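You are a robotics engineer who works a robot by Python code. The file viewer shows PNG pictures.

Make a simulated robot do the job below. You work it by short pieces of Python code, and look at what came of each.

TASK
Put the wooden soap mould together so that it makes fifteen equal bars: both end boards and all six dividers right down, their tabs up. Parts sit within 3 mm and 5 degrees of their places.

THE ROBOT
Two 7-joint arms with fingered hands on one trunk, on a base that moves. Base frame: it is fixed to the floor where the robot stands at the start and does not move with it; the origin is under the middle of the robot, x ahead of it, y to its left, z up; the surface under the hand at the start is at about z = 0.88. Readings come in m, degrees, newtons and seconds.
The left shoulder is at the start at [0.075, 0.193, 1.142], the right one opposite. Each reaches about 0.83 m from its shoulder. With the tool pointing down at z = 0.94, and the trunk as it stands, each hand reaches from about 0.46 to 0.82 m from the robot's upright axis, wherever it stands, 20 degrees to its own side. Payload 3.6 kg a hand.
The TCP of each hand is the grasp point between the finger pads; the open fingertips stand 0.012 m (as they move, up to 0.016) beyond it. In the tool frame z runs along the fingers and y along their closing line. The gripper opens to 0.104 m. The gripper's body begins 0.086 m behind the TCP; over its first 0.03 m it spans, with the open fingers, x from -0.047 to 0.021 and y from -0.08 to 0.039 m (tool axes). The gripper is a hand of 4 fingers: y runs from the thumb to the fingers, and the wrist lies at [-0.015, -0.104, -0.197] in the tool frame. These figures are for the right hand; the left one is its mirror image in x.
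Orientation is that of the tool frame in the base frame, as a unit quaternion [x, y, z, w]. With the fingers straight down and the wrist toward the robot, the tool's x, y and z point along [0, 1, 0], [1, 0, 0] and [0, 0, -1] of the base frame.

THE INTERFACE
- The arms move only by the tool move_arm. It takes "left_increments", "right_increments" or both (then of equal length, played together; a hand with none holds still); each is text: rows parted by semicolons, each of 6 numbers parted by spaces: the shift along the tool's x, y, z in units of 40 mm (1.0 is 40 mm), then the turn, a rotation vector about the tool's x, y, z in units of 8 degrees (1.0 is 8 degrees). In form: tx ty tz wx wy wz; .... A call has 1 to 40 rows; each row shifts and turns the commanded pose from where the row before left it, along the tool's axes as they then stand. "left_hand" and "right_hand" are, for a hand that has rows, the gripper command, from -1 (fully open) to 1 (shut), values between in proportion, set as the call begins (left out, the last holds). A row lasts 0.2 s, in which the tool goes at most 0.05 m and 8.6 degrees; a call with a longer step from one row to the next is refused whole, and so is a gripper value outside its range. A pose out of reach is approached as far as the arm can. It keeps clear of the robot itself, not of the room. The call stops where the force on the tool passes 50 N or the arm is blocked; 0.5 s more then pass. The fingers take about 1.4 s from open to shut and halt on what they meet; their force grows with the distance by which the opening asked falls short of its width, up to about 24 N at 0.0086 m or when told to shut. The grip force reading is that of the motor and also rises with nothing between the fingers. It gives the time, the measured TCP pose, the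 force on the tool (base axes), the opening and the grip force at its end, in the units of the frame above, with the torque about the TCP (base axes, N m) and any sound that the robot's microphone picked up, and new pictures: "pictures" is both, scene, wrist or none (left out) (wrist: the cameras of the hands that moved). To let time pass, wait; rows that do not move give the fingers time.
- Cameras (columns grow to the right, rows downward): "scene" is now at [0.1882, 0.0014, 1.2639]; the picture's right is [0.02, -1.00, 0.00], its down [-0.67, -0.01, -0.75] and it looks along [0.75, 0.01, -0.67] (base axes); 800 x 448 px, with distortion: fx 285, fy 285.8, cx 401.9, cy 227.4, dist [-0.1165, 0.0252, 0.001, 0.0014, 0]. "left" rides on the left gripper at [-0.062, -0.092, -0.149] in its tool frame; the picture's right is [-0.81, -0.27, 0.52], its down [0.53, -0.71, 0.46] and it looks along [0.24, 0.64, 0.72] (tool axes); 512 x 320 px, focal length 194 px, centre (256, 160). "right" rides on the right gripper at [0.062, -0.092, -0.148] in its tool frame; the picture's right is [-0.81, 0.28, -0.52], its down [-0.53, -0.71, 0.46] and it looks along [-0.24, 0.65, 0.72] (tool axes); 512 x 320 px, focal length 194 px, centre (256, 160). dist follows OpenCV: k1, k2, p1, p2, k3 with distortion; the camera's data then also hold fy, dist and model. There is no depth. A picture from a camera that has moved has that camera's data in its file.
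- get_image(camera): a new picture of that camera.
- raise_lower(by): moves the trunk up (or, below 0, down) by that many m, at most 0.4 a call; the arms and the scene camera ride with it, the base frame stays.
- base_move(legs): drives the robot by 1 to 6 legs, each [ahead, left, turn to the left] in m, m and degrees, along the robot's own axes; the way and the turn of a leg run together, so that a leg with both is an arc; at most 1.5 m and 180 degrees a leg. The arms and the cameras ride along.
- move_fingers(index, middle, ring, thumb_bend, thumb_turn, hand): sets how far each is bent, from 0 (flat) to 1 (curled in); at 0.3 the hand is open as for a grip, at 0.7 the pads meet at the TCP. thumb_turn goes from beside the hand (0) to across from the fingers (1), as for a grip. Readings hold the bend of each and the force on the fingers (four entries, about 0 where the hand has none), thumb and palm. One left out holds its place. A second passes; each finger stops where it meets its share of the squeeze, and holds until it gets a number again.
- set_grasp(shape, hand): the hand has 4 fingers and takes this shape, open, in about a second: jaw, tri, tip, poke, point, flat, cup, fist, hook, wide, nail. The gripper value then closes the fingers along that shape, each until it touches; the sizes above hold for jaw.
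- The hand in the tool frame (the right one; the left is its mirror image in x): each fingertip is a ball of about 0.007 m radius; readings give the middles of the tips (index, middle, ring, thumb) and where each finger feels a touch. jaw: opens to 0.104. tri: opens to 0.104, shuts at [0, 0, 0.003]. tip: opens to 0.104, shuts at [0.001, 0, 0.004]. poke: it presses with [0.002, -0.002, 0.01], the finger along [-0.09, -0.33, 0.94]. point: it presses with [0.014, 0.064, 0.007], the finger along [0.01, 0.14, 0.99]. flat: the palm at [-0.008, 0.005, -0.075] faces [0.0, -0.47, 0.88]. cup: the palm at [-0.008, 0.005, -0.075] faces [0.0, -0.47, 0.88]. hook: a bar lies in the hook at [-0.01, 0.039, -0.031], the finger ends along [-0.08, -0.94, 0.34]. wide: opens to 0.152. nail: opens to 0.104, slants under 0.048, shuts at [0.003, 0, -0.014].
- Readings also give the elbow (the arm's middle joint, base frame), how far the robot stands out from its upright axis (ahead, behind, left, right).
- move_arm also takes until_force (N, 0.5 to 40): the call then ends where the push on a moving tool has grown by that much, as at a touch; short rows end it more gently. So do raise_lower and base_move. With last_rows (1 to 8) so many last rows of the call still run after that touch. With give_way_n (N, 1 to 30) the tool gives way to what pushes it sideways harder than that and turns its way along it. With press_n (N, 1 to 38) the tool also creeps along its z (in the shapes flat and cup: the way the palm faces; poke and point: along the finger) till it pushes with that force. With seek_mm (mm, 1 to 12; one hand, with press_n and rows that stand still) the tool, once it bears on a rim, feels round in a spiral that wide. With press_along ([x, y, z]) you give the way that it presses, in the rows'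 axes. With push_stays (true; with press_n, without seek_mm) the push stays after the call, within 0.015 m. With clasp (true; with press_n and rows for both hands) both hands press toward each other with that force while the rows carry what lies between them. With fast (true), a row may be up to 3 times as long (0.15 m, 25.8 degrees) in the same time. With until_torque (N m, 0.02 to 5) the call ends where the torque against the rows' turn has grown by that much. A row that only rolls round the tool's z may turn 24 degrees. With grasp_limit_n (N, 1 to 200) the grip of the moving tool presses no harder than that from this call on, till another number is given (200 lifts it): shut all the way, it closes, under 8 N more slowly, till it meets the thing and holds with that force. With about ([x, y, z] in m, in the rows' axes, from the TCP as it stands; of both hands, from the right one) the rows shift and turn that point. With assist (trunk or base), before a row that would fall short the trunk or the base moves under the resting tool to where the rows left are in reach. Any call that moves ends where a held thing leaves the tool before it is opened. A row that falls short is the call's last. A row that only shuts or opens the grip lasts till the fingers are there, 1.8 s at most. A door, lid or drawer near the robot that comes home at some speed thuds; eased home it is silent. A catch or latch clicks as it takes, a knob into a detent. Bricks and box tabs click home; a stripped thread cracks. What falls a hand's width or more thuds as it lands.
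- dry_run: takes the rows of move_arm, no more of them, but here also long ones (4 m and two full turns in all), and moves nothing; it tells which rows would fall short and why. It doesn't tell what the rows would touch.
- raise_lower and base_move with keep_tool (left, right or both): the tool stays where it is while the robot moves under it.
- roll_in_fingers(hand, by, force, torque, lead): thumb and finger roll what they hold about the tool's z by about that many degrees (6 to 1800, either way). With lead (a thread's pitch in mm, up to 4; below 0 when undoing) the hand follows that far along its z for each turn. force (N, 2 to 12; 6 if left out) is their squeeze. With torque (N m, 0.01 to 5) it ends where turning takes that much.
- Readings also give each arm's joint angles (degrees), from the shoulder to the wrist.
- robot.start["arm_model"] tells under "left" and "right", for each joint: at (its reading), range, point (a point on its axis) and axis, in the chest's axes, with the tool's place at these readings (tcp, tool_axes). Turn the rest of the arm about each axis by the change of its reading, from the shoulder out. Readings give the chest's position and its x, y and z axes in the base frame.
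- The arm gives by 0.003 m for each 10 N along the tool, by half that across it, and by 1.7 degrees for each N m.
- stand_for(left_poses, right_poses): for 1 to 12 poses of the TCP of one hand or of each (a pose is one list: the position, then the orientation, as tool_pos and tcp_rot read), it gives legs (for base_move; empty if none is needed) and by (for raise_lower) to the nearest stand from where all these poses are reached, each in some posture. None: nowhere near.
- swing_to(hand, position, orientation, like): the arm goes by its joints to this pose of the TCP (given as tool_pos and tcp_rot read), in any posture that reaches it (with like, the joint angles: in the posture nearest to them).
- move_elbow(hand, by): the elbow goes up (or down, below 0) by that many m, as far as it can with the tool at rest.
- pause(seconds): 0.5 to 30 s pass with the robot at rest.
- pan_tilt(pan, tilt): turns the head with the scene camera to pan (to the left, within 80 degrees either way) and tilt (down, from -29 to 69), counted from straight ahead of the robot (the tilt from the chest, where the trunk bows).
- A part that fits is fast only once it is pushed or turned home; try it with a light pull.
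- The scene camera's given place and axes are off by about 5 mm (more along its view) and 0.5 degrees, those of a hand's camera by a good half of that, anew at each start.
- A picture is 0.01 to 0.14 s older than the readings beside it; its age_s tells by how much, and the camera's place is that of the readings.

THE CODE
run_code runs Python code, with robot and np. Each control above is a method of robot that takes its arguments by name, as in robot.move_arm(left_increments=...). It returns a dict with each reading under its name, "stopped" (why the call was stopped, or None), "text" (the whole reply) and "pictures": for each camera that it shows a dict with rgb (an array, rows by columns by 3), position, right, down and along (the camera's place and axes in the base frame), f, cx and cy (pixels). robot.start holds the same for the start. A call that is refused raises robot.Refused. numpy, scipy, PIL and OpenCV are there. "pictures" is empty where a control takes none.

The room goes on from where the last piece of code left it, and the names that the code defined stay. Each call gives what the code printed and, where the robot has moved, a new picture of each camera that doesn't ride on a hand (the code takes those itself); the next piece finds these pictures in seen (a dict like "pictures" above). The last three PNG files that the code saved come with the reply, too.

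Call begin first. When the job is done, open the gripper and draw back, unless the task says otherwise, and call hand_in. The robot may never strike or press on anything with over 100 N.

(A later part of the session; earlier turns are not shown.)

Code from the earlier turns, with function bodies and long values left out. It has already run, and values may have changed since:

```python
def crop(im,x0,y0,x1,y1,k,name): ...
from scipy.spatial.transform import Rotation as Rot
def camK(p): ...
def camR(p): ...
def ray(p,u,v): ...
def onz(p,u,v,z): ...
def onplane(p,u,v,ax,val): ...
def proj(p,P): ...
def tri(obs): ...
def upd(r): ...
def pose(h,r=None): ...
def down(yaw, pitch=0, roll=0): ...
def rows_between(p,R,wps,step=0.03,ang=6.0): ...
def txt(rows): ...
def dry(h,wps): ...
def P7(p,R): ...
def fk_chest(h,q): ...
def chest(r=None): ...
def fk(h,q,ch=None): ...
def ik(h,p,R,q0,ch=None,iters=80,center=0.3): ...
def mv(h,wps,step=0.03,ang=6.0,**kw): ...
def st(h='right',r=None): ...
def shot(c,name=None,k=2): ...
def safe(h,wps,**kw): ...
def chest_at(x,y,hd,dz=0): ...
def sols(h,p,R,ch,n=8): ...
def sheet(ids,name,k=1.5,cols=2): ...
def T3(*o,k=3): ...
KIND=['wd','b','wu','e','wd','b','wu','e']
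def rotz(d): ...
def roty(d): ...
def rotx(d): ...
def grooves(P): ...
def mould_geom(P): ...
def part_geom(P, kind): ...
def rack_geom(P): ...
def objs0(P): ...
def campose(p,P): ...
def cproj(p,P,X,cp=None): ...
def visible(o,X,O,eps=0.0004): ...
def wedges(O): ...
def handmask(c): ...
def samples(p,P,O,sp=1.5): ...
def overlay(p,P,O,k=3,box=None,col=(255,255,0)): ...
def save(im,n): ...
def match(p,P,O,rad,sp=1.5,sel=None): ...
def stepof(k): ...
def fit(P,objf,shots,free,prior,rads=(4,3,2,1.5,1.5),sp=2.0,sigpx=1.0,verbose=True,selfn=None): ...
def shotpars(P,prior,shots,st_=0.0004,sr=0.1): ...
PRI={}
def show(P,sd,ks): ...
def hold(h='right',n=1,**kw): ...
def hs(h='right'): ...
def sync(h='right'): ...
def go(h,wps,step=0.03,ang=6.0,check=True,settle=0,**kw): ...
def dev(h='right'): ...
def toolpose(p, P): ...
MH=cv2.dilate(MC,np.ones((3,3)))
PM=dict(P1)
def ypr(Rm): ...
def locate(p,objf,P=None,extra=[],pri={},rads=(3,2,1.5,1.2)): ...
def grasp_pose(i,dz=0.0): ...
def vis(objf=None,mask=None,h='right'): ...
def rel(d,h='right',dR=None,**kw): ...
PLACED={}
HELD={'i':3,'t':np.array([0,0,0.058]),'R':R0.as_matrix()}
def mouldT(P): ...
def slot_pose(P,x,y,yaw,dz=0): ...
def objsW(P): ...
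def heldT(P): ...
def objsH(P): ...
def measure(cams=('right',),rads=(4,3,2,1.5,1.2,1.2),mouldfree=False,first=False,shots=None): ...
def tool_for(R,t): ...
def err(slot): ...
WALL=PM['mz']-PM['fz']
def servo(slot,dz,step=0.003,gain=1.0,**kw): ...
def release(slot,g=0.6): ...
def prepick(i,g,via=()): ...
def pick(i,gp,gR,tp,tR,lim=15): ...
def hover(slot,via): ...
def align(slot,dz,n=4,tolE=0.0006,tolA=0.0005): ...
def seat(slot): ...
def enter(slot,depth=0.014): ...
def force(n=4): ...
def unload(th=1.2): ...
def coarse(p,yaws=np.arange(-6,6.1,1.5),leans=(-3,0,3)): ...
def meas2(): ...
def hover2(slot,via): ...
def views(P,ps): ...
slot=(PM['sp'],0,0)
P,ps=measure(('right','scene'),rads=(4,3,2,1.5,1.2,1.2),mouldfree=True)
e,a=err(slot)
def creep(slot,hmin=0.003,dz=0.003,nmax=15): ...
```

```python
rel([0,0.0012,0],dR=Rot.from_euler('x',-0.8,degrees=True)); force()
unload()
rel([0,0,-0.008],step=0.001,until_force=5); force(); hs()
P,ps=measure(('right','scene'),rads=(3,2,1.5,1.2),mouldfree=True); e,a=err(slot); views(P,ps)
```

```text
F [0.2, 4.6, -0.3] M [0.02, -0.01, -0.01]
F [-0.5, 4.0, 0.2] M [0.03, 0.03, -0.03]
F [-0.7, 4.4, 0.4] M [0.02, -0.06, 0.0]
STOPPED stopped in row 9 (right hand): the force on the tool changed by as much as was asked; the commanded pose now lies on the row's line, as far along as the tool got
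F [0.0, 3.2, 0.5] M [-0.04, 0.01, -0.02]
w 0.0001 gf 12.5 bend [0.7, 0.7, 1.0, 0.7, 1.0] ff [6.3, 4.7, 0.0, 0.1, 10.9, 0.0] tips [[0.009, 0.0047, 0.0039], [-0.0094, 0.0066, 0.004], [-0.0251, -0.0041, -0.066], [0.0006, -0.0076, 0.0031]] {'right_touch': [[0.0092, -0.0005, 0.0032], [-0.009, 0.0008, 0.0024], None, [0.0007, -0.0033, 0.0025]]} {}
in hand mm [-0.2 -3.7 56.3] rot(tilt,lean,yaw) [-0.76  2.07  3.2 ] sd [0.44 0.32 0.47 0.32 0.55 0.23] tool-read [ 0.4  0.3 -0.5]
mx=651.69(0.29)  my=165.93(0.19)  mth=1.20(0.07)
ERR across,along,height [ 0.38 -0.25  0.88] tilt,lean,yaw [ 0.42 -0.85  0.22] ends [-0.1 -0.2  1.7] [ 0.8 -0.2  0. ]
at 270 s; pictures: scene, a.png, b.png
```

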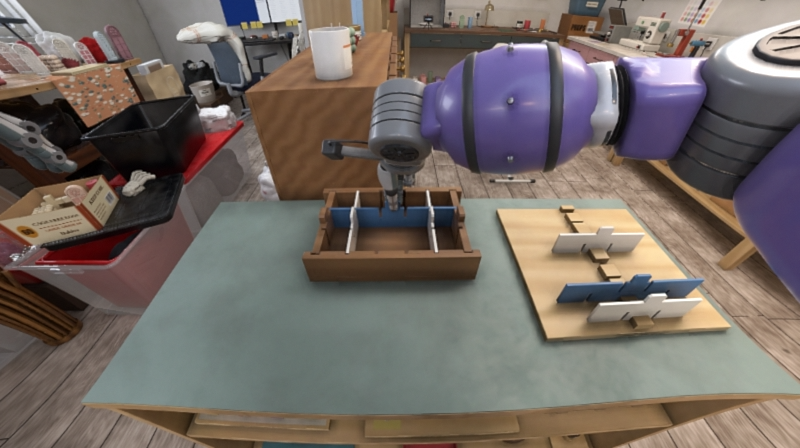

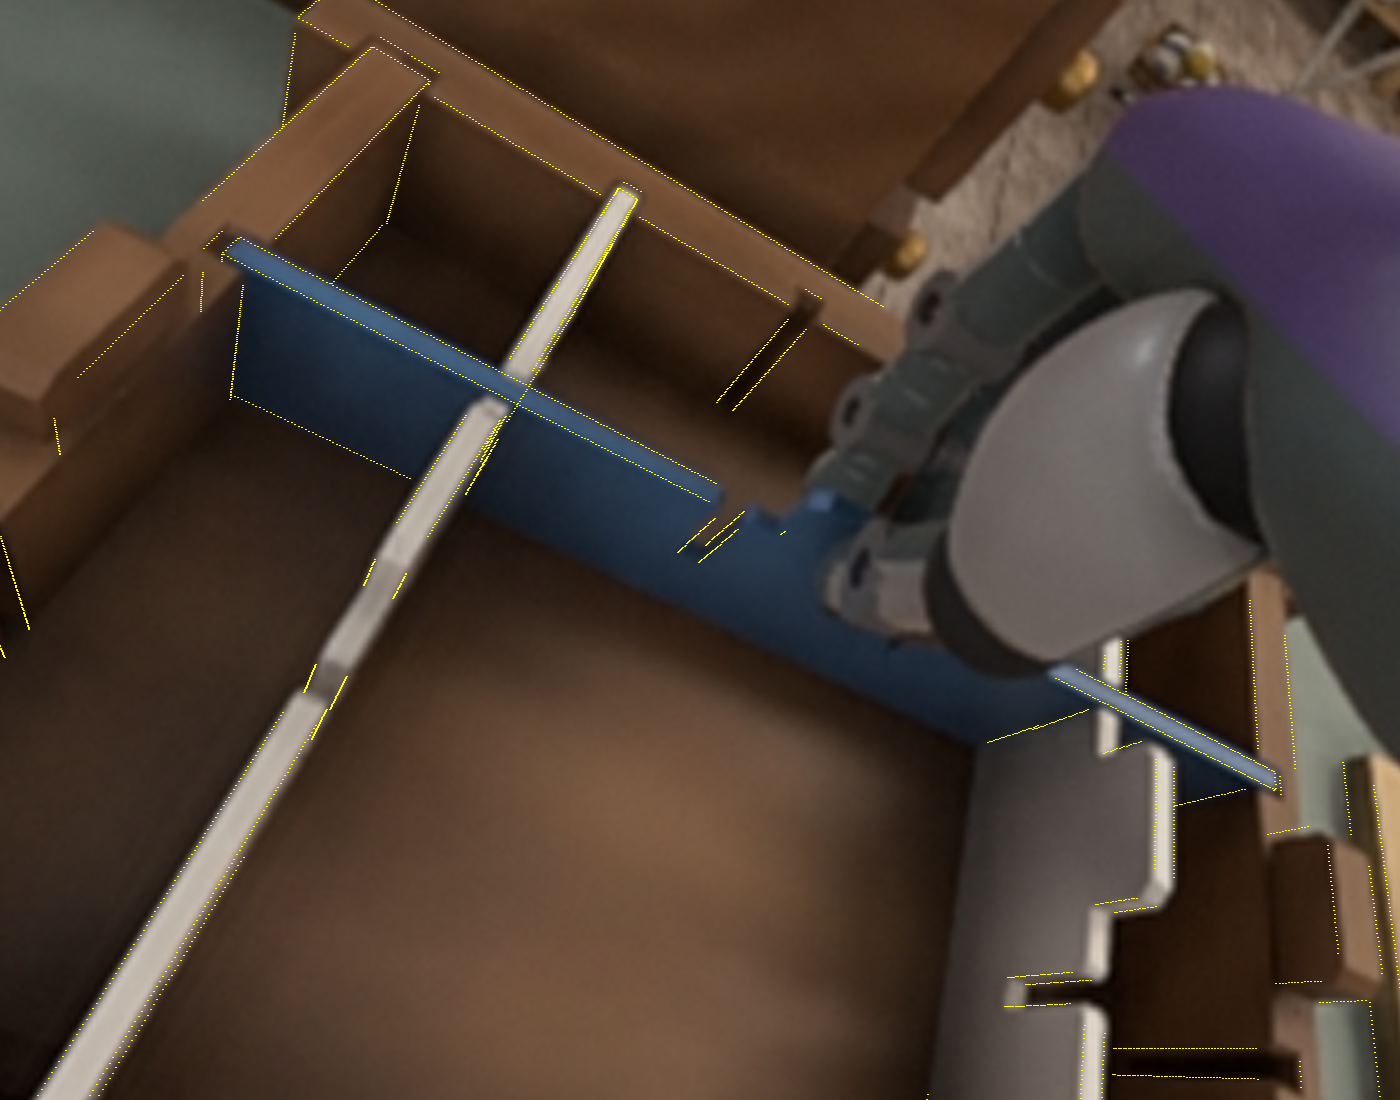

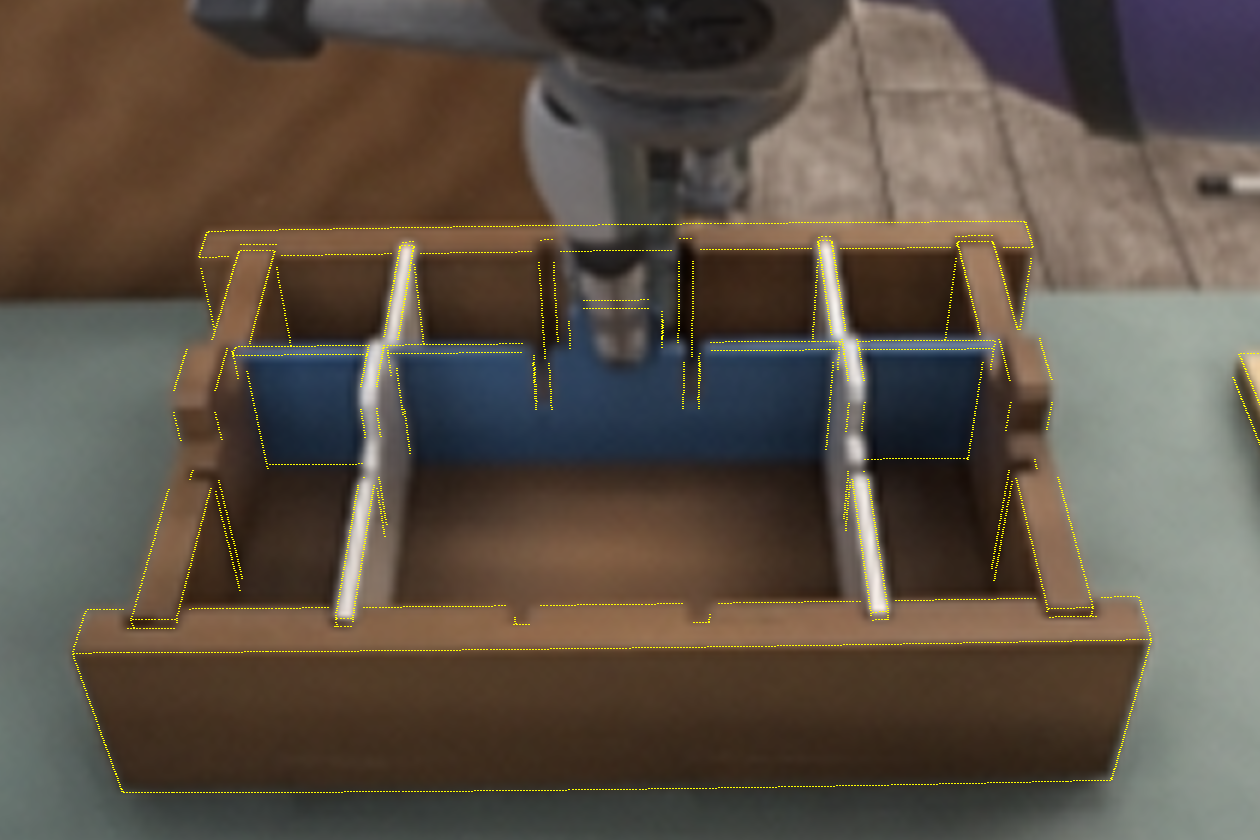

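```python
release(slot,0.74); force()
def survey(ps,free_lean=False):
    P=dict(PM); pr=dict(PRI); ks=shotpars(P,pr,ps,0.0007,0.25); ex=['mx','my','mth']; pr.update(mx=(P['mx'],0.003),my=(P['my'],0.003),mth=(P['mth'],2))
    qs=[]
    for i in PLACED:
        for k,sg in((f'qx{i}',0.001),(f'qy{i}',0.001),(f'qz{i}',0.003),(f'a_q{i}',0.5),(f'a_t{i}',1.0),(f'a_l{i}',1.0)):
            P[k]=0.0; pr[k]=(0,sg); qs.append(k)
    P,sd=fit(P,objsW,ps,ks+ex+qs,pr,rads=(3,2,1.5,1.2,1.2),sp=1.5,verbose=False)
    show(P,sd,ex)
    for j in range(0,len(qs),6): print(KIND[int(qs[j][2:])],end=' '); show(P,sd,qs[j:j+6])
    return P
p=shot('right'); p['mask']=MH; ps=[p,shot('scene')]
go('right',[([0.66,0.07,1.03],down(35))]); p=shot('right'); p['mask']=MH; ps+=[p,shot('scene')]
P=survey(ps)
for k in('mx','my','mth'): PM[k]=P[k]
save(overlay(ps[2],P,objsW(P),k=4,box=(0,20,340,320)),'a.png')
```

```text
w 0.0134 gf 0.1 bend [0.65, 0.65, 0.96, 0.65, 1.0] ff [0.0, 0.0, 0.0, 0.1, 0.1, 0.1] tips [[0.0085, 0.0129, 0.0038], [-0.009, 0.0133, 0.0039], [-0.0246, -0.0074, -0.0566], [0.0002, -0.0143, 0.0037]] {} {}
F [-0.8, -0.4, -0.4] M [0.02, 0.0, 0.0]
mx=651.67(0.21)  my=166.31(0.15)  mth=1.17(0.05)
e qx3=-0.59(0.32)  qy3=-0.85(0.35)  qz3=-0.08(0.46)  a_q3=-0.11(0.15)  a_t3=-0.17(0.32)  a_l3=-0.47(0.43)
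e qx7=0.48(0.24)  qy7=0.02(0.30)  qz7=0.50(0.41)  a_q7=0.03(0.12)  a_t7=0.08(0.27)  a_l7=-0.19(0.36)
wu qx6=0.34(0.30)  qy6=-0.14(0.19)  qz6=0.55(0.39)  a_q6=-0.10(0.10)  a_t6=-0.06(0.27)  a_l6=-0.56(0.22)
wu qx2=-0.58(0.34)  qy2=-0.57(0.26)  qz2=0.20(0.46)  a_q2=0.03(0.11)  a_t2=-0.06(0.40)  a_l2=0.16(0.30)
b qx5=0.47(0.33)  qy5=-0.80(0.21)  qz5=0.37(0.32)  a_q5=-0.06(0.13)  a_t5=0.21(0.21)  a_l5=-0.38(0.37)
at 277 s; pictures: scene, a.png
```

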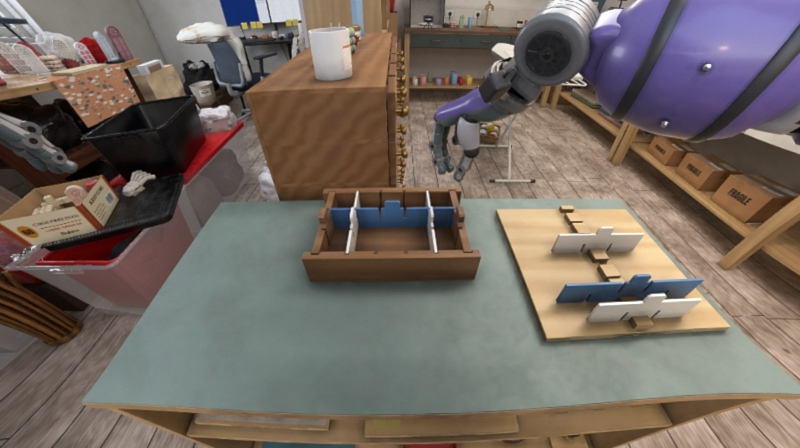

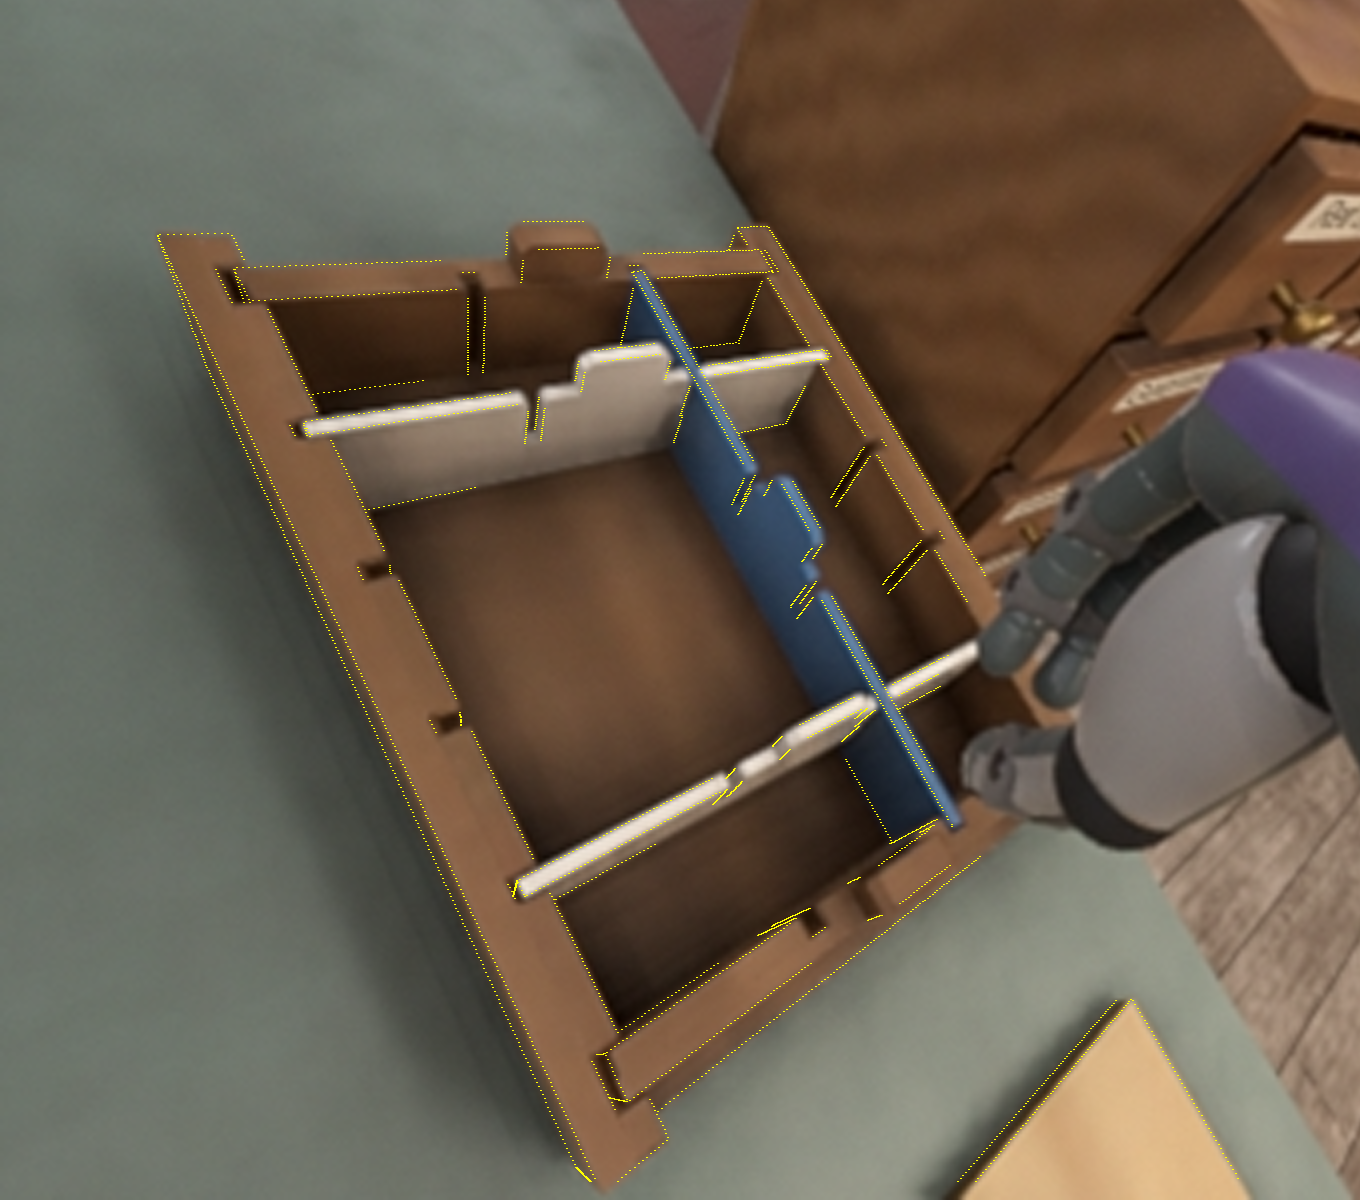

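```python
gp,gR,p,Q,tp,tR=prepick(1,0.75,via=[([0.58,-0.1,1.04],down(20))])
if pick(1,gp,gR,tp,tR,lim=14):
    ps=[shot('right'),shot('scene')]; coarse(ps[0]); P,ps=measure(shots=ps,rads=(2,1.5,1.2,1.2))
    save(overlay(ps[0],P,objsH(P),k=5,box=(90,100,350,310)),'a.png')
```

```text
vis [ 0.5068 -0.2081  0.9805] [ 0.4965 -0.0357  0.3508] read [ 0.5069 -0.2075  0.9798]
target [ 0.5087 -0.2075  0.9504]
vis [ 0.5081 -0.2072  0.9708] [ 0.7045 -0.0495 -0.0771] read [ 0.5098 -0.207   0.9698]
w 0.0135 gf 0.2 bend [0.65, 0.65, 0.95, 0.65, 1.0] ff [0.0, 0.0, 0.0, 0.0, 0.0, 0.0] tips [[0.009, 0.0142, 0.0034], [-0.0093, 0.0133, 0.0044], [-0.0246, -0.0074, -0.0566], [0.0002, -0.0143, 0.0037]] {} {}
w 0.0135 gf 0.0 bend [0.65, 0.65, 0.95, 0.65, 1.0] ff [0.1, 0.0, 0.1, 0.0, 0.0, 0.0] tips [[0.009, 0.0142, 0.0034], [-0.0093, 0.0133, 0.0044], [-0.0246, -0.0074, -0.0566], [0.0002, -0.0143, 0.0037]] {} {}
vis [ 0.5083 -0.2082  0.9503] [ 1.0129 -0.0401 -0.0621] read [ 0.5091 -0.2073  0.9499]
right t 286.7 p [ 0.5093 -0.2072  0.95  ] ypr [ 1.13 -0.08 -0.08] F [0.6, -0.1, 0.2] M [-0.02, 0.0, 0.04] w 0.0001 q [134.4, 96.8, -102.2, 129.6, 68.8, -61.7, 36.7]
w 0.0001 gf 14.3 bend [0.7, 0.7, 1.0, 0.7, 1.0] ff [6.0, 7.8, 0.0, 0.1, 13.6, 0.0] tips [[0.0076, 0.0072, 0.0032], [-0.0089, 0.0056, 0.004], [-0.0252, -0.006, -0.0635], [-0.0002, -0.0061, 0.0031]] {'right_touch': [[0.0079, 0.0019, 0.005], [-0.0085, 0.0019, 0.0039], None, [0.0001, -0.0023, 0.0029]]} {}
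right t 289.9 p [ 0.5087 -0.2083  1.0295] ypr [ 1.13 -0.08 -0.08] F [0.5, 0.1, -0.2] M [0.01, 0.01, 0.01] w 0.0001 q [139.5, 94.1, -90.6, 127.1, 80.3, -74.4, 33.2]
w 0.0001 gf 14.2 bend [0.7, 0.7, 1.0, 0.7, 1.0] ff [6.3, 7.8, 0.0, 0.0, 14.1, 0.1] tips [[0.0076, 0.0072, 0.0032], [-0.0089, 0.0056, 0.004], [-0.0252, -0.0041, -0.0658], [-0.0002, -0.0061, 0.0031]] {'right_touch': [[0.0074, 0.0022, 0.0036], [-0.0092, 0.002, 0.0041], None, [-0.0014, -0.0019, 0.0033]]} {}
coarse [0.79 0.79 0.79 0.79] [-0.4  1.2 -3. ]
in hand mm [-0.2 -1.2 56.5] rot(tilt,lean,yaw) [-0.27  1.19 -2.87] sd [0.23 0.21 0.27 0.14 0.25 0.09] tool-read [-0.7  0.5 -0.8]
at 290 s; pictures: scene, a.png
```

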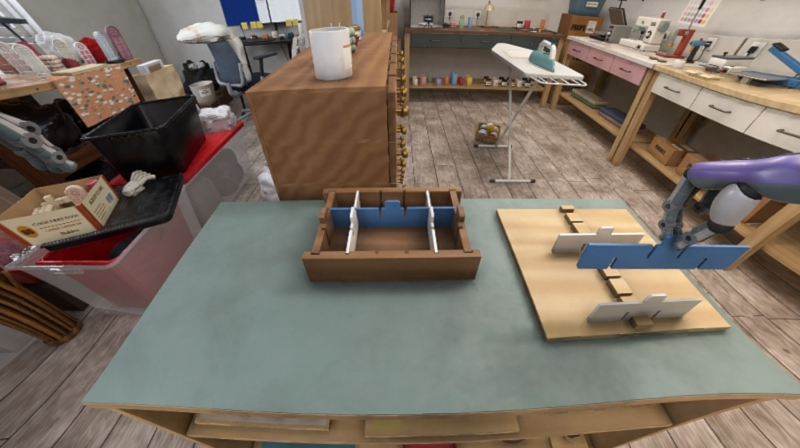

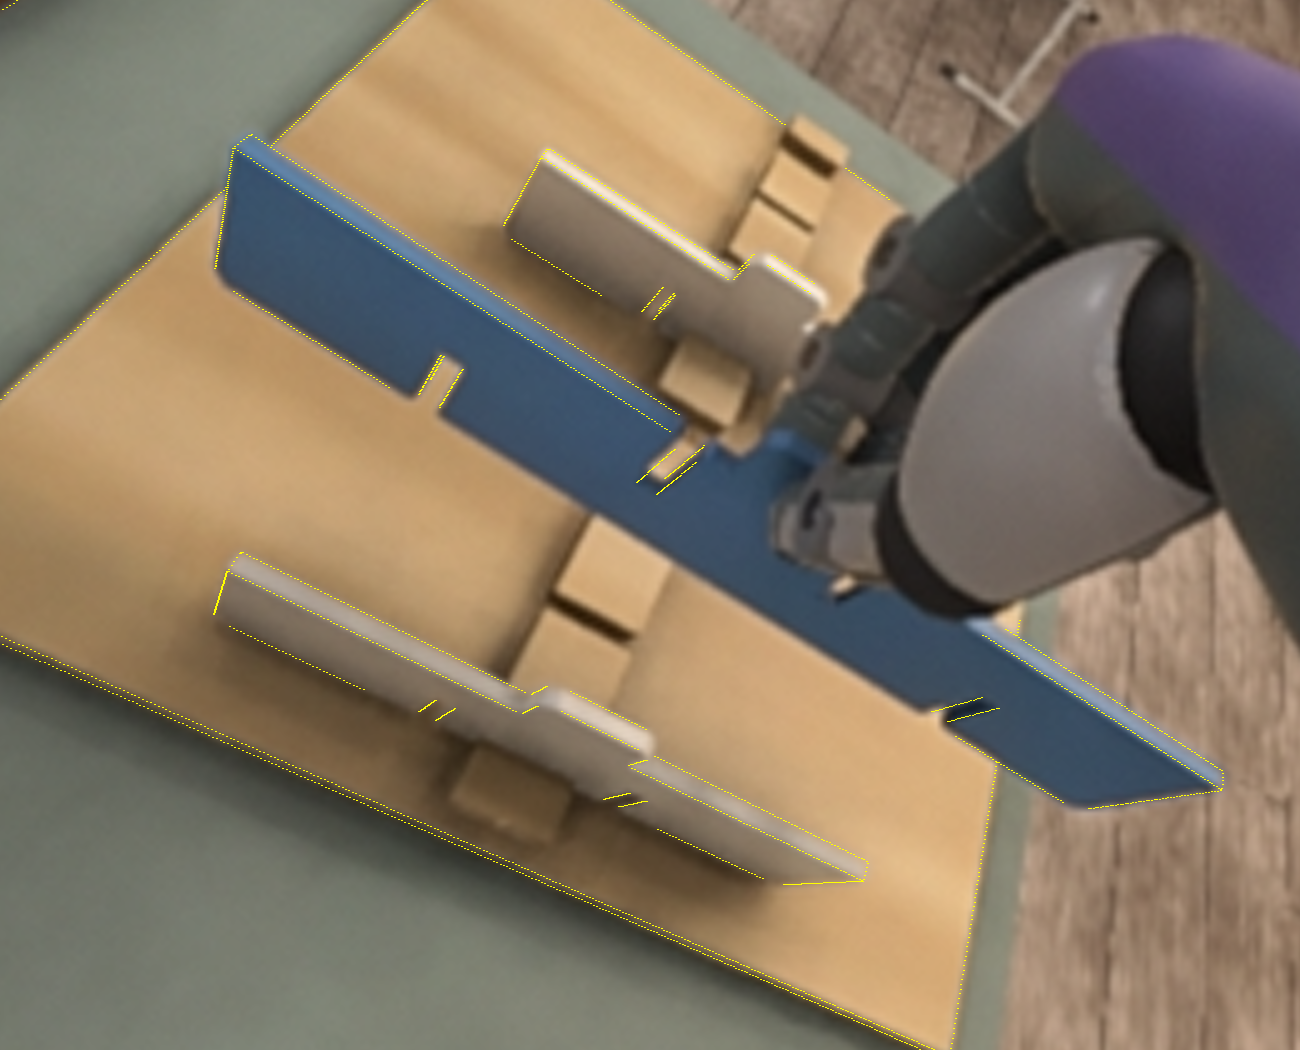

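```python
slot=(-PM['sp'],0.0,0)
hover2(slot,[([0.6,-0.05,1.04],down(0))])
ok=align(slot,WALL+0.003,n=4,tolE=0.0007); print(ok); views(HELD['P'],HELD['ps'])
```

```text
[0.6247 0.1657 1.0219]
right t 295.4 p [0.6238 0.1663 1.0187] ypr [ 4.3  -1.21  0.29] F [0.5, -0.7, -0.5] M [0.01, -0.01, 0.0] w 0.0001 q [134.5, 22.9, -93.2, 104.6, 65.8, -81.1, 80.4]
w 0.0001 gf 14.2 bend [0.7, 0.7, 1.0, 0.7, 1.0] ff [6.2, 7.4, 0.0, 0.1, 13.6, 0.0] tips [[0.009, 0.0056, 0.0028], [-0.0098, 0.0056, 0.004], [-0.0252, -0.0041, -0.0658], [-0.0007, -0.0067, 0.0036]] {'right_touch': [[0.009, 0.0022, 0.003], [-0.0099, 0.0023, 0.0039], None, [-0.0011, -0.0018, 0.0035]]} {}
coarse [0.73 0.73 0.73 0.73] [0.1 0.6 3.1]
in hand mm [-0.9 -2.2 56. ] rot(tilt,lean,yaw) [-0.09  1.48  0.26] sd [0.38 0.26 0.29 0.16 0.29 0.13] tool-read [-0.1  0.3  1.6]
mx=651.88(0.31)  my=165.91(0.19)  mth=1.12(0.07)
ERR across,along,height [-2.05  0.38 69.12] tilt,lean,yaw [-0.    0.26  3.3 ] ends [-8.8  0.2 69.1] [ 4.7  0.6 69.1]
coarse [0.73 0.73 0.73 0.73] [-0.   0.  -0.1]
in hand mm [-0.9 -1.9 56.6] rot(tilt,lean,yaw) [-0.14  1.54  0.17] sd [0.37 0.26 0.29 0.16 0.29 0.13] tool-read [-0.2  0.3 -0.7]
mx=651.95(0.30)  my=165.88(0.19)  mth=1.12(0.07)
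ERR across,along,height [-0.79  0.82 55.05] tilt,lean,yaw [0.13 0.19 0.64] ends [-2.1  0.8 55.3] [ 0.5  0.8 54.8]
coarse [0.73 0.73 0.72 0.72] [-0. -0. -0.]
in hand mm [-0.8 -1.9 56.6] rot(tilt,lean,yaw) [-0.19  1.38  0.13] sd [0.37 0.25 0.28 0.16 0.28 0.12] tool-read [0.9 1.5 0.5]
mx=652.15(0.30)  my=165.89(0.19)  mth=1.15(0.07)
ERR across,along,height [-0.28  0.25 49.57] tilt,lean,yaw [ 0.06  0.09 -0.29] ends [ 0.3  0.3 49.7] [-0.9  0.3 49.5]
ERR across,along,height [-0.28  0.25 49.57] tilt,lean,yaw [ 0.06  0.09 -0.29] ends [ 0.3  0.3 49.7] [-0.9  0.3 49.5]
in hand mm [ 0.6 -2.1 56.6] rot(tilt,lean,yaw) [1.2  1.29 2.37] sd [0.37 0.25 0.3  0.17 0.28 0.13] tool-read [0.4 0.2 1.5]
mx=652.03(0.30)  my=166.00(0.19)  mth=1.15(0.07)
ERR across,along,height [ 0.19  1.01 48.16] tilt,lean,yaw [ 0.87 -0.5   2.48] ends [-4.9  0.9 49.9] [ 5.3  1.1 46.4]
in hand mm [-0.3 -2.1 56.1] rot(tilt,lean,yaw) [0.46 1.41 0.56] sd [0.4  0.26 0.35 0.21 0.43 0.16] tool-read [0.6 0.7 0.9]
mx=652.15(0.29)  my=165.83(0.19)  mth=1.12(0.06)
ERR across,along,height [-0.99  0.11 48.64] tilt,lean,yaw [-0.39  0.44 -1.16] ends [ 1.4  0.1 47.8] [-3.4  0.1 49.5]
in hand mm [-0.5 -1.4 57. ] rot(tilt,lean,yaw) [0.31 0.87 0.23] sd [0.36 0.25 0.28 0.16 0.27 0.12] tool-read [-0.5 -0.3 -0.4]
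mx=651.71(0.29)  my=165.97(0.19)  mth=1.21(0.06)
ERR across,along,height [ 1.69 -0.65 47.71] tilt,lean,yaw [-0.12 -0.68 -1.4 ] ends [ 4.6 -0.7 47.5] [-1.2 -0.6 47.9]
in hand mm [-0.6 -1.3 57.1] rot(tilt,lean,yaw) [0.45 0.86 0.28] sd [0.37 0.26 0.29 0.17 0.28 0.13] tool-read [-0.2 -0.1 -0.9]
mx=652.14(0.30)  my=165.81(0.19)  mth=1.16(0.07)
ERR across,along,height [ 0.05 -0.82 47.72] tilt,lean,yaw [ 0.12 -0.16  0.06] ends [-0.1 -0.8 48. ] [ 0.2 -0.8 47.5]
False
at 300 s; pictures: scene, a.png, b.png
```

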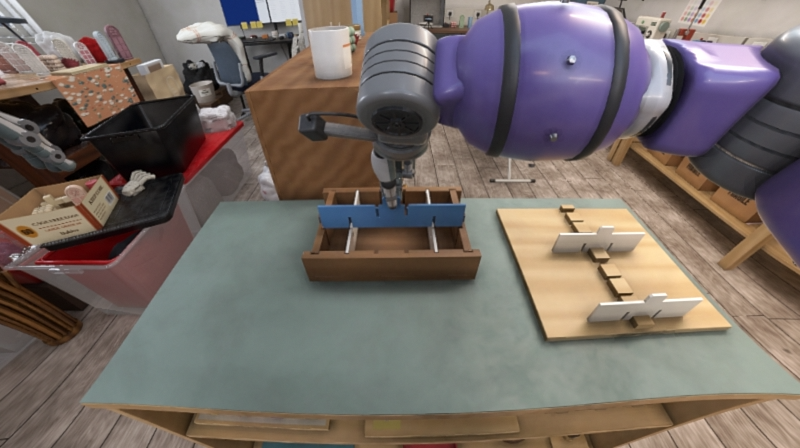

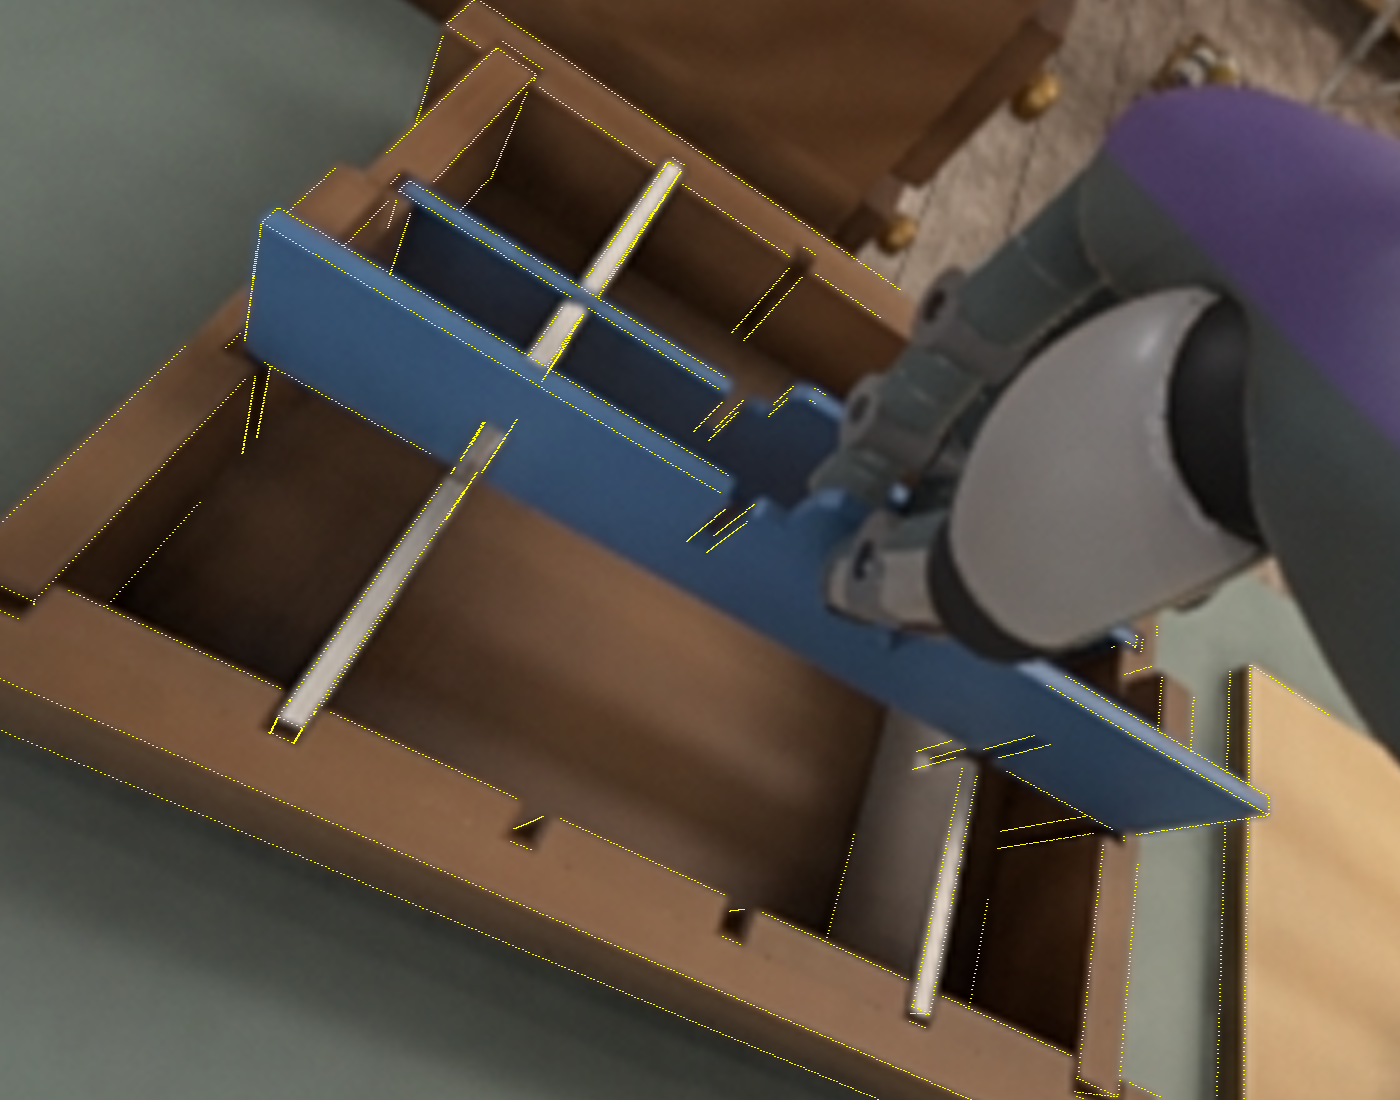

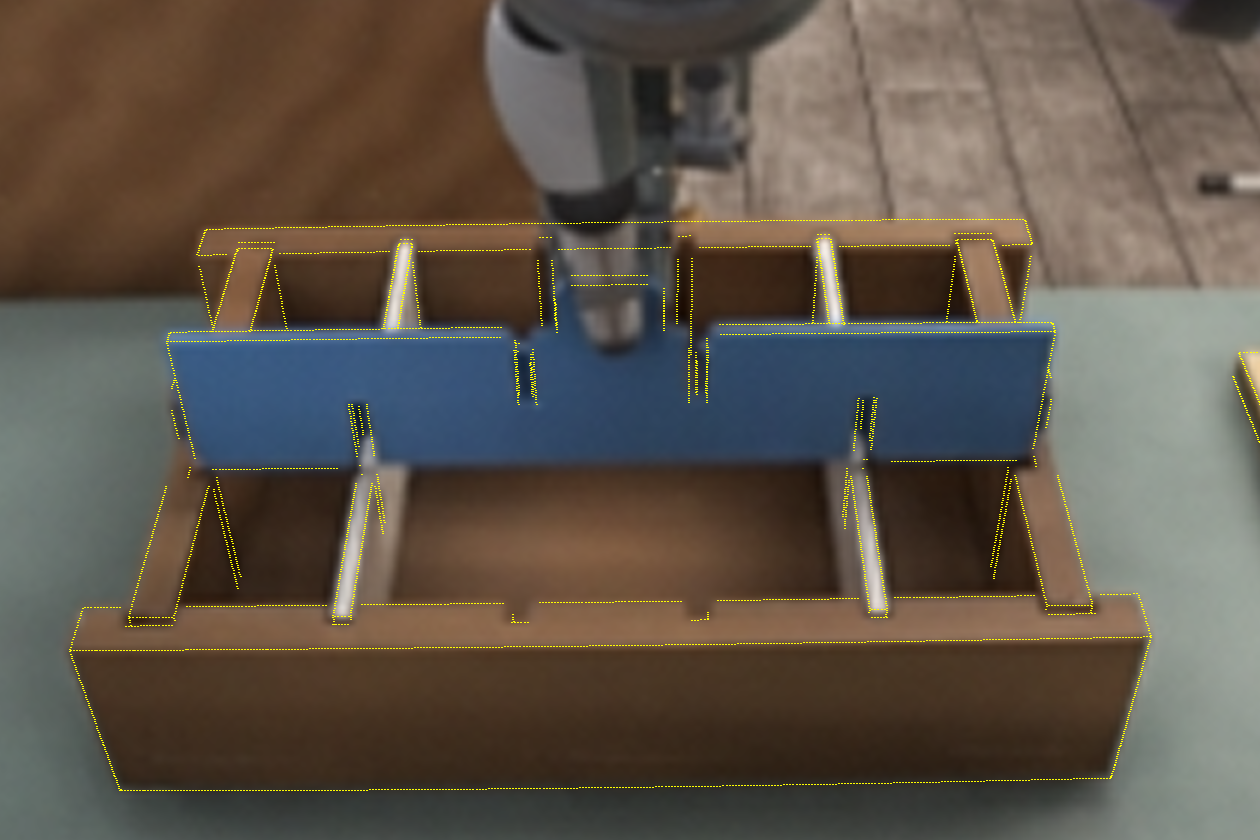

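```python
def creep(slot,hmin=0.003,dz=0.004,nmax=15,tilt0=None):
    e,a=err(slot); F=np.zeros(3); Rs,ts=slot_pose(HELD['P'],*slot)
    for k in range(nmax):
        if e[2]<hmin+0.001: return True
        Fl=Rs.T@F
        dxy=np.where(np.abs(Fl[:2])>1.0,np.clip(Fl[:2]*0.00035,-0.001,0.001),0)
        d=-min(dz,e[2]-hmin)
        if abs(a[0])>1.5: print('tilted'); return False
        r=rel(Rs@[dxy[0],dxy[1],d],step=0.0015,until_force=5); F=force(3)
        P,ps=measure(('right','scene'),rads=(3,2,1.5,1.2),mouldfree=True); e,a=err(slot)
        if r['stopped'] or F[2]>4: return False
    return False
rel([0,0.0009,-0.0005]); P,ps=meas2(); e,a=err(slot)
if abs(e[0])+abs(np.radians(a[2]))*0.117<0.0012 and abs(e[1])<0.0008:
    print(creep(slot))
views(HELD['P'],HELD['ps'])
```

```text
coarse [0.68 0.68 0.68 0.68] [0.  0.  0.1]
in hand mm [-0.7 -1.3 57. ] rot(tilt,lean,yaw) [0.37 0.79 0.26] sd [0.37 0.26 0.3  0.17 0.28 0.13] tool-read [ 0.2 -0.8 -0.2]
mx=651.79(0.30)  my=166.21(0.19)  mth=1.20(0.07)
ERR across,along,height [ 0.29 -0.42 48.37] tilt,lean,yaw [-0.08 -0.36  0.25] ends [-0.2 -0.4 48.2] [ 0.8 -0.4 48.5]
ERR across,along,height [ 0.29 -0.42 48.37] tilt,lean,yaw [-0.08 -0.36  0.25] ends [-0.2 -0.4 48.2] [ 0.8 -0.4 48.5]
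F [0.2, 1.2, -0.8] M [0.0, 0.0, 0.01]
in hand mm [-0.8 -1.5 56.6] rot(tilt,lean,yaw) [0.12 0.8  0.07] sd [0.37 0.26 0.3  0.17 0.28 0.13] tool-read [-0.4  0.3 -1.7]
mx=651.97(0.30)  my=166.05(0.19)  mth=1.16(0.07)
ERR across,along,height [ 0.25  0.17 43.71] tilt,lean,yaw [-0.29 -0.33  0.05] ends [ 0.2  0.2 43.1] [ 0.3  0.2 44.3]
F [-0.6, 0.0, -0.3] M [-0.01, 0.0, 0.0]
in hand mm [-0.7 -1.6 56.5] rot(tilt,lean,yaw) [ 0.27  0.8  -0.08] sd [0.38 0.27 0.32 0.18 0.29 0.14] tool-read [ 0.8 -0.3 -0.8]
mx=652.33(0.30)  my=165.95(0.19)  mth=1.14(0.07)
ERR across,along,height [ 0.25  0.21 40.12] tilt,lean,yaw [-0.03 -0.22 -0.09] ends [ 0.4  0.2 40.1] [ 0.1  0.2 40.2]
F [-0.8, -0.9, 0.0] M [-0.03, 0.01, 0.06]
in hand mm [ 0.1 -1.6 56.6] rot(tilt,lean,yaw) [ 0.23  0.9  -0.14] sd [0.37 0.27 0.31 0.18 0.31 0.14] tool-read [-0.7  0.  -0.5]
mx=652.00(0.30)  my=166.03(0.19)  mth=1.16(0.07)
ERR across,along,height [ 0.36  0.9  35.79] tilt,lean,yaw [-0.12 -0.17 -0.12] ends [ 0.6  0.9 35.5] [ 0.1  0.9 36. ]
F [-0.1, -0.8, -0.9] M [-0.02, 0.02, 0.0]
in hand mm [ 0.5 -1.7 56.7] rot(tilt,lean,yaw) [ 0.09  1.15 -0.25] sd [0.38 0.27 0.31 0.19 0.32 0.15] tool-read [ 0.1 -0.5 -0.5]
mx=651.83(0.30)  my=165.98(0.19)  mth=1.16(0.07)
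ERR across,along,height [ 0.36  1.23 31.97] tilt,lean,yaw [-0.32  0.02 -0.26] ends [ 0.9  1.2 31.3] [-0.2  1.2 32.6]
F [0.3, -0.6, -1.5] M [-0.01, 0.01, 0.04]
in hand mm [ 0.5 -1.8 56.8] rot(tilt,lean,yaw) [ 0.07  1.29 -0.28] sd [0.38 0.27 0.32 0.2  0.33 0.15] tool-read [ 0.2 -0.1 -0.1]
mx=651.78(0.30)  my=166.00(0.19)  mth=1.20(0.07)
ERR across,along,height [ 0.32  1.17 28.02] tilt,lean,yaw [-0.37  0.17 -0.29] ends [ 0.9  1.2 27.3] [-0.3  1.2 28.8]
F [-0.3, -0.2, -1.6] M [0.01, 0.02, 0.03]
in hand mm [-1.  -2.1 56.9] rot(tilt,lean,yaw) [-0.28  1.78 -0.39] sd [0.39 0.27 0.33 0.21 0.35 0.16] tool-read [ 0.5  0.3 -1. ]
mx=652.26(0.30)  my=165.90(0.19)  mth=1.12(0.07)
ERR across,along,height [-0.13 -0.22 24.22] tilt,lean,yaw [-0.66  0.73 -0.33] ends [ 0.5 -0.2 22.9] [-0.8 -0.2 25.6]
F [0.1, 1.0, -0.3] M [-0.01, 0.02, 0.01]
in hand mm [-0.2 -2.1 56.9] rot(tilt,lean,yaw) [ 0.13  1.87 -0.27] sd [0.4  0.27 0.35 0.23 0.37 0.18] tool-read [ 0.9 -0.8 -0.6]
mx=651.89(0.30)  my=165.95(0.19)  mth=1.15(0.07)
ERR across,along,height [-0.02  0.17 20.02] tilt,lean,yaw [-0.23  0.73 -0.23] ends [ 0.5  0.2 19.5] [-0.5  0.2 20.5]
F [-0.3, 0.0, -0.6] M [0.01, -0.01, 0.03]
in hand mm [-0.1 -2.3 56.9] rot(tilt,lean,yaw) [ 0.22  2.   -0.19] sd [0.4  0.28 0.36 0.24 0.4  0.18] tool-read [ 0.7  0.1 -1.4]
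mx=652.23(0.31)  my=166.13(0.19)  mth=1.05(0.07)
ERR across,along,height [-0.13  0.27 16.18] tilt,lean,yaw [-0.2   0.88 -0.17] ends [ 0.2  0.3 15.8] [-0.5  0.3 16.6]
F [-0.5, -0.4, 0.1] M [-0.01, 0.06, -0.02]
in hand mm [ 0.3 -2.2 56.8] rot(tilt,lean,yaw) [ 0.27  1.62 -0.02] sd [0.42 0.29 0.39 0.28 0.4  0.2 ] tool-read [-0.2  0.7  0. ]
mx=651.63(0.31)  my=166.17(0.19)  mth=1.11(0.07)
ERR across,along,height [-0.05  0.55 12.53] tilt,lean,yaw [-0.09  0.5   0.03] ends [-0.1  0.6 12.4] [ 0.   0.6 12.7]
F [-1.2, -0.4, -0.8] M [0.01, 0.03, 0.07]
in hand mm [ 0.3 -2.3 56.9] rot(tilt,lean,yaw) [ 0.07  2.04 -0.33] sd [0.43 0.3  0.41 0.29 0.43 0.22] tool-read [-0.4  0.3 -0.8]
mx=651.97(0.31)  my=166.12(0.19)  mth=1.08(0.07)
ERR across,along,height [-0.28  0.45  8.55] tilt,lean,yaw [-0.29  0.94 -0.24] ends [0.2 0.5 8. ] [-0.8  0.5  9.1]
F [-0.3, -0.1, -0.8] M [-0.02, 0.02, -0.01]
in hand mm [ 0.5 -2.2 56.9] rot(tilt,lean,yaw) [ 0.28  1.82 -0.07] sd [0.45 0.31 0.45 0.34 0.44 0.26] tool-read [-0.8 -0.4 -1.1]
mx=651.98(0.31)  my=165.99(0.20)  mth=1.07(0.07)
ERR across,along,height [-0.19  0.63  5.16] tilt,lean,yaw [-0.01  0.74 -0.01] ends [-0.2  0.6  5.1] [-0.2  0.6  5.2]
F [-0.5, -0.2, -0.2] M [-0.02, -0.01, 0.05]
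in hand mm [ 0.6 -2.1 57. ] rot(tilt,lean,yaw) [ 0.24  1.75 -0.16] sd [0.45 0.31 0.44 0.33 0.52 0.25] tool-read [-0.1 -0.8  0.3]
mx=652.16(0.31)  my=166.23(0.20)  mth=1.02(0.07)
ERR across,along,height [-0.15  0.65  2.96] tilt,lean,yaw [-0.1   0.69 -0.11] ends [0.1 0.6 2.8] [-0.4  0.6  3.2]
True
at 320 s; pictures: scene, a.png, b.png
```

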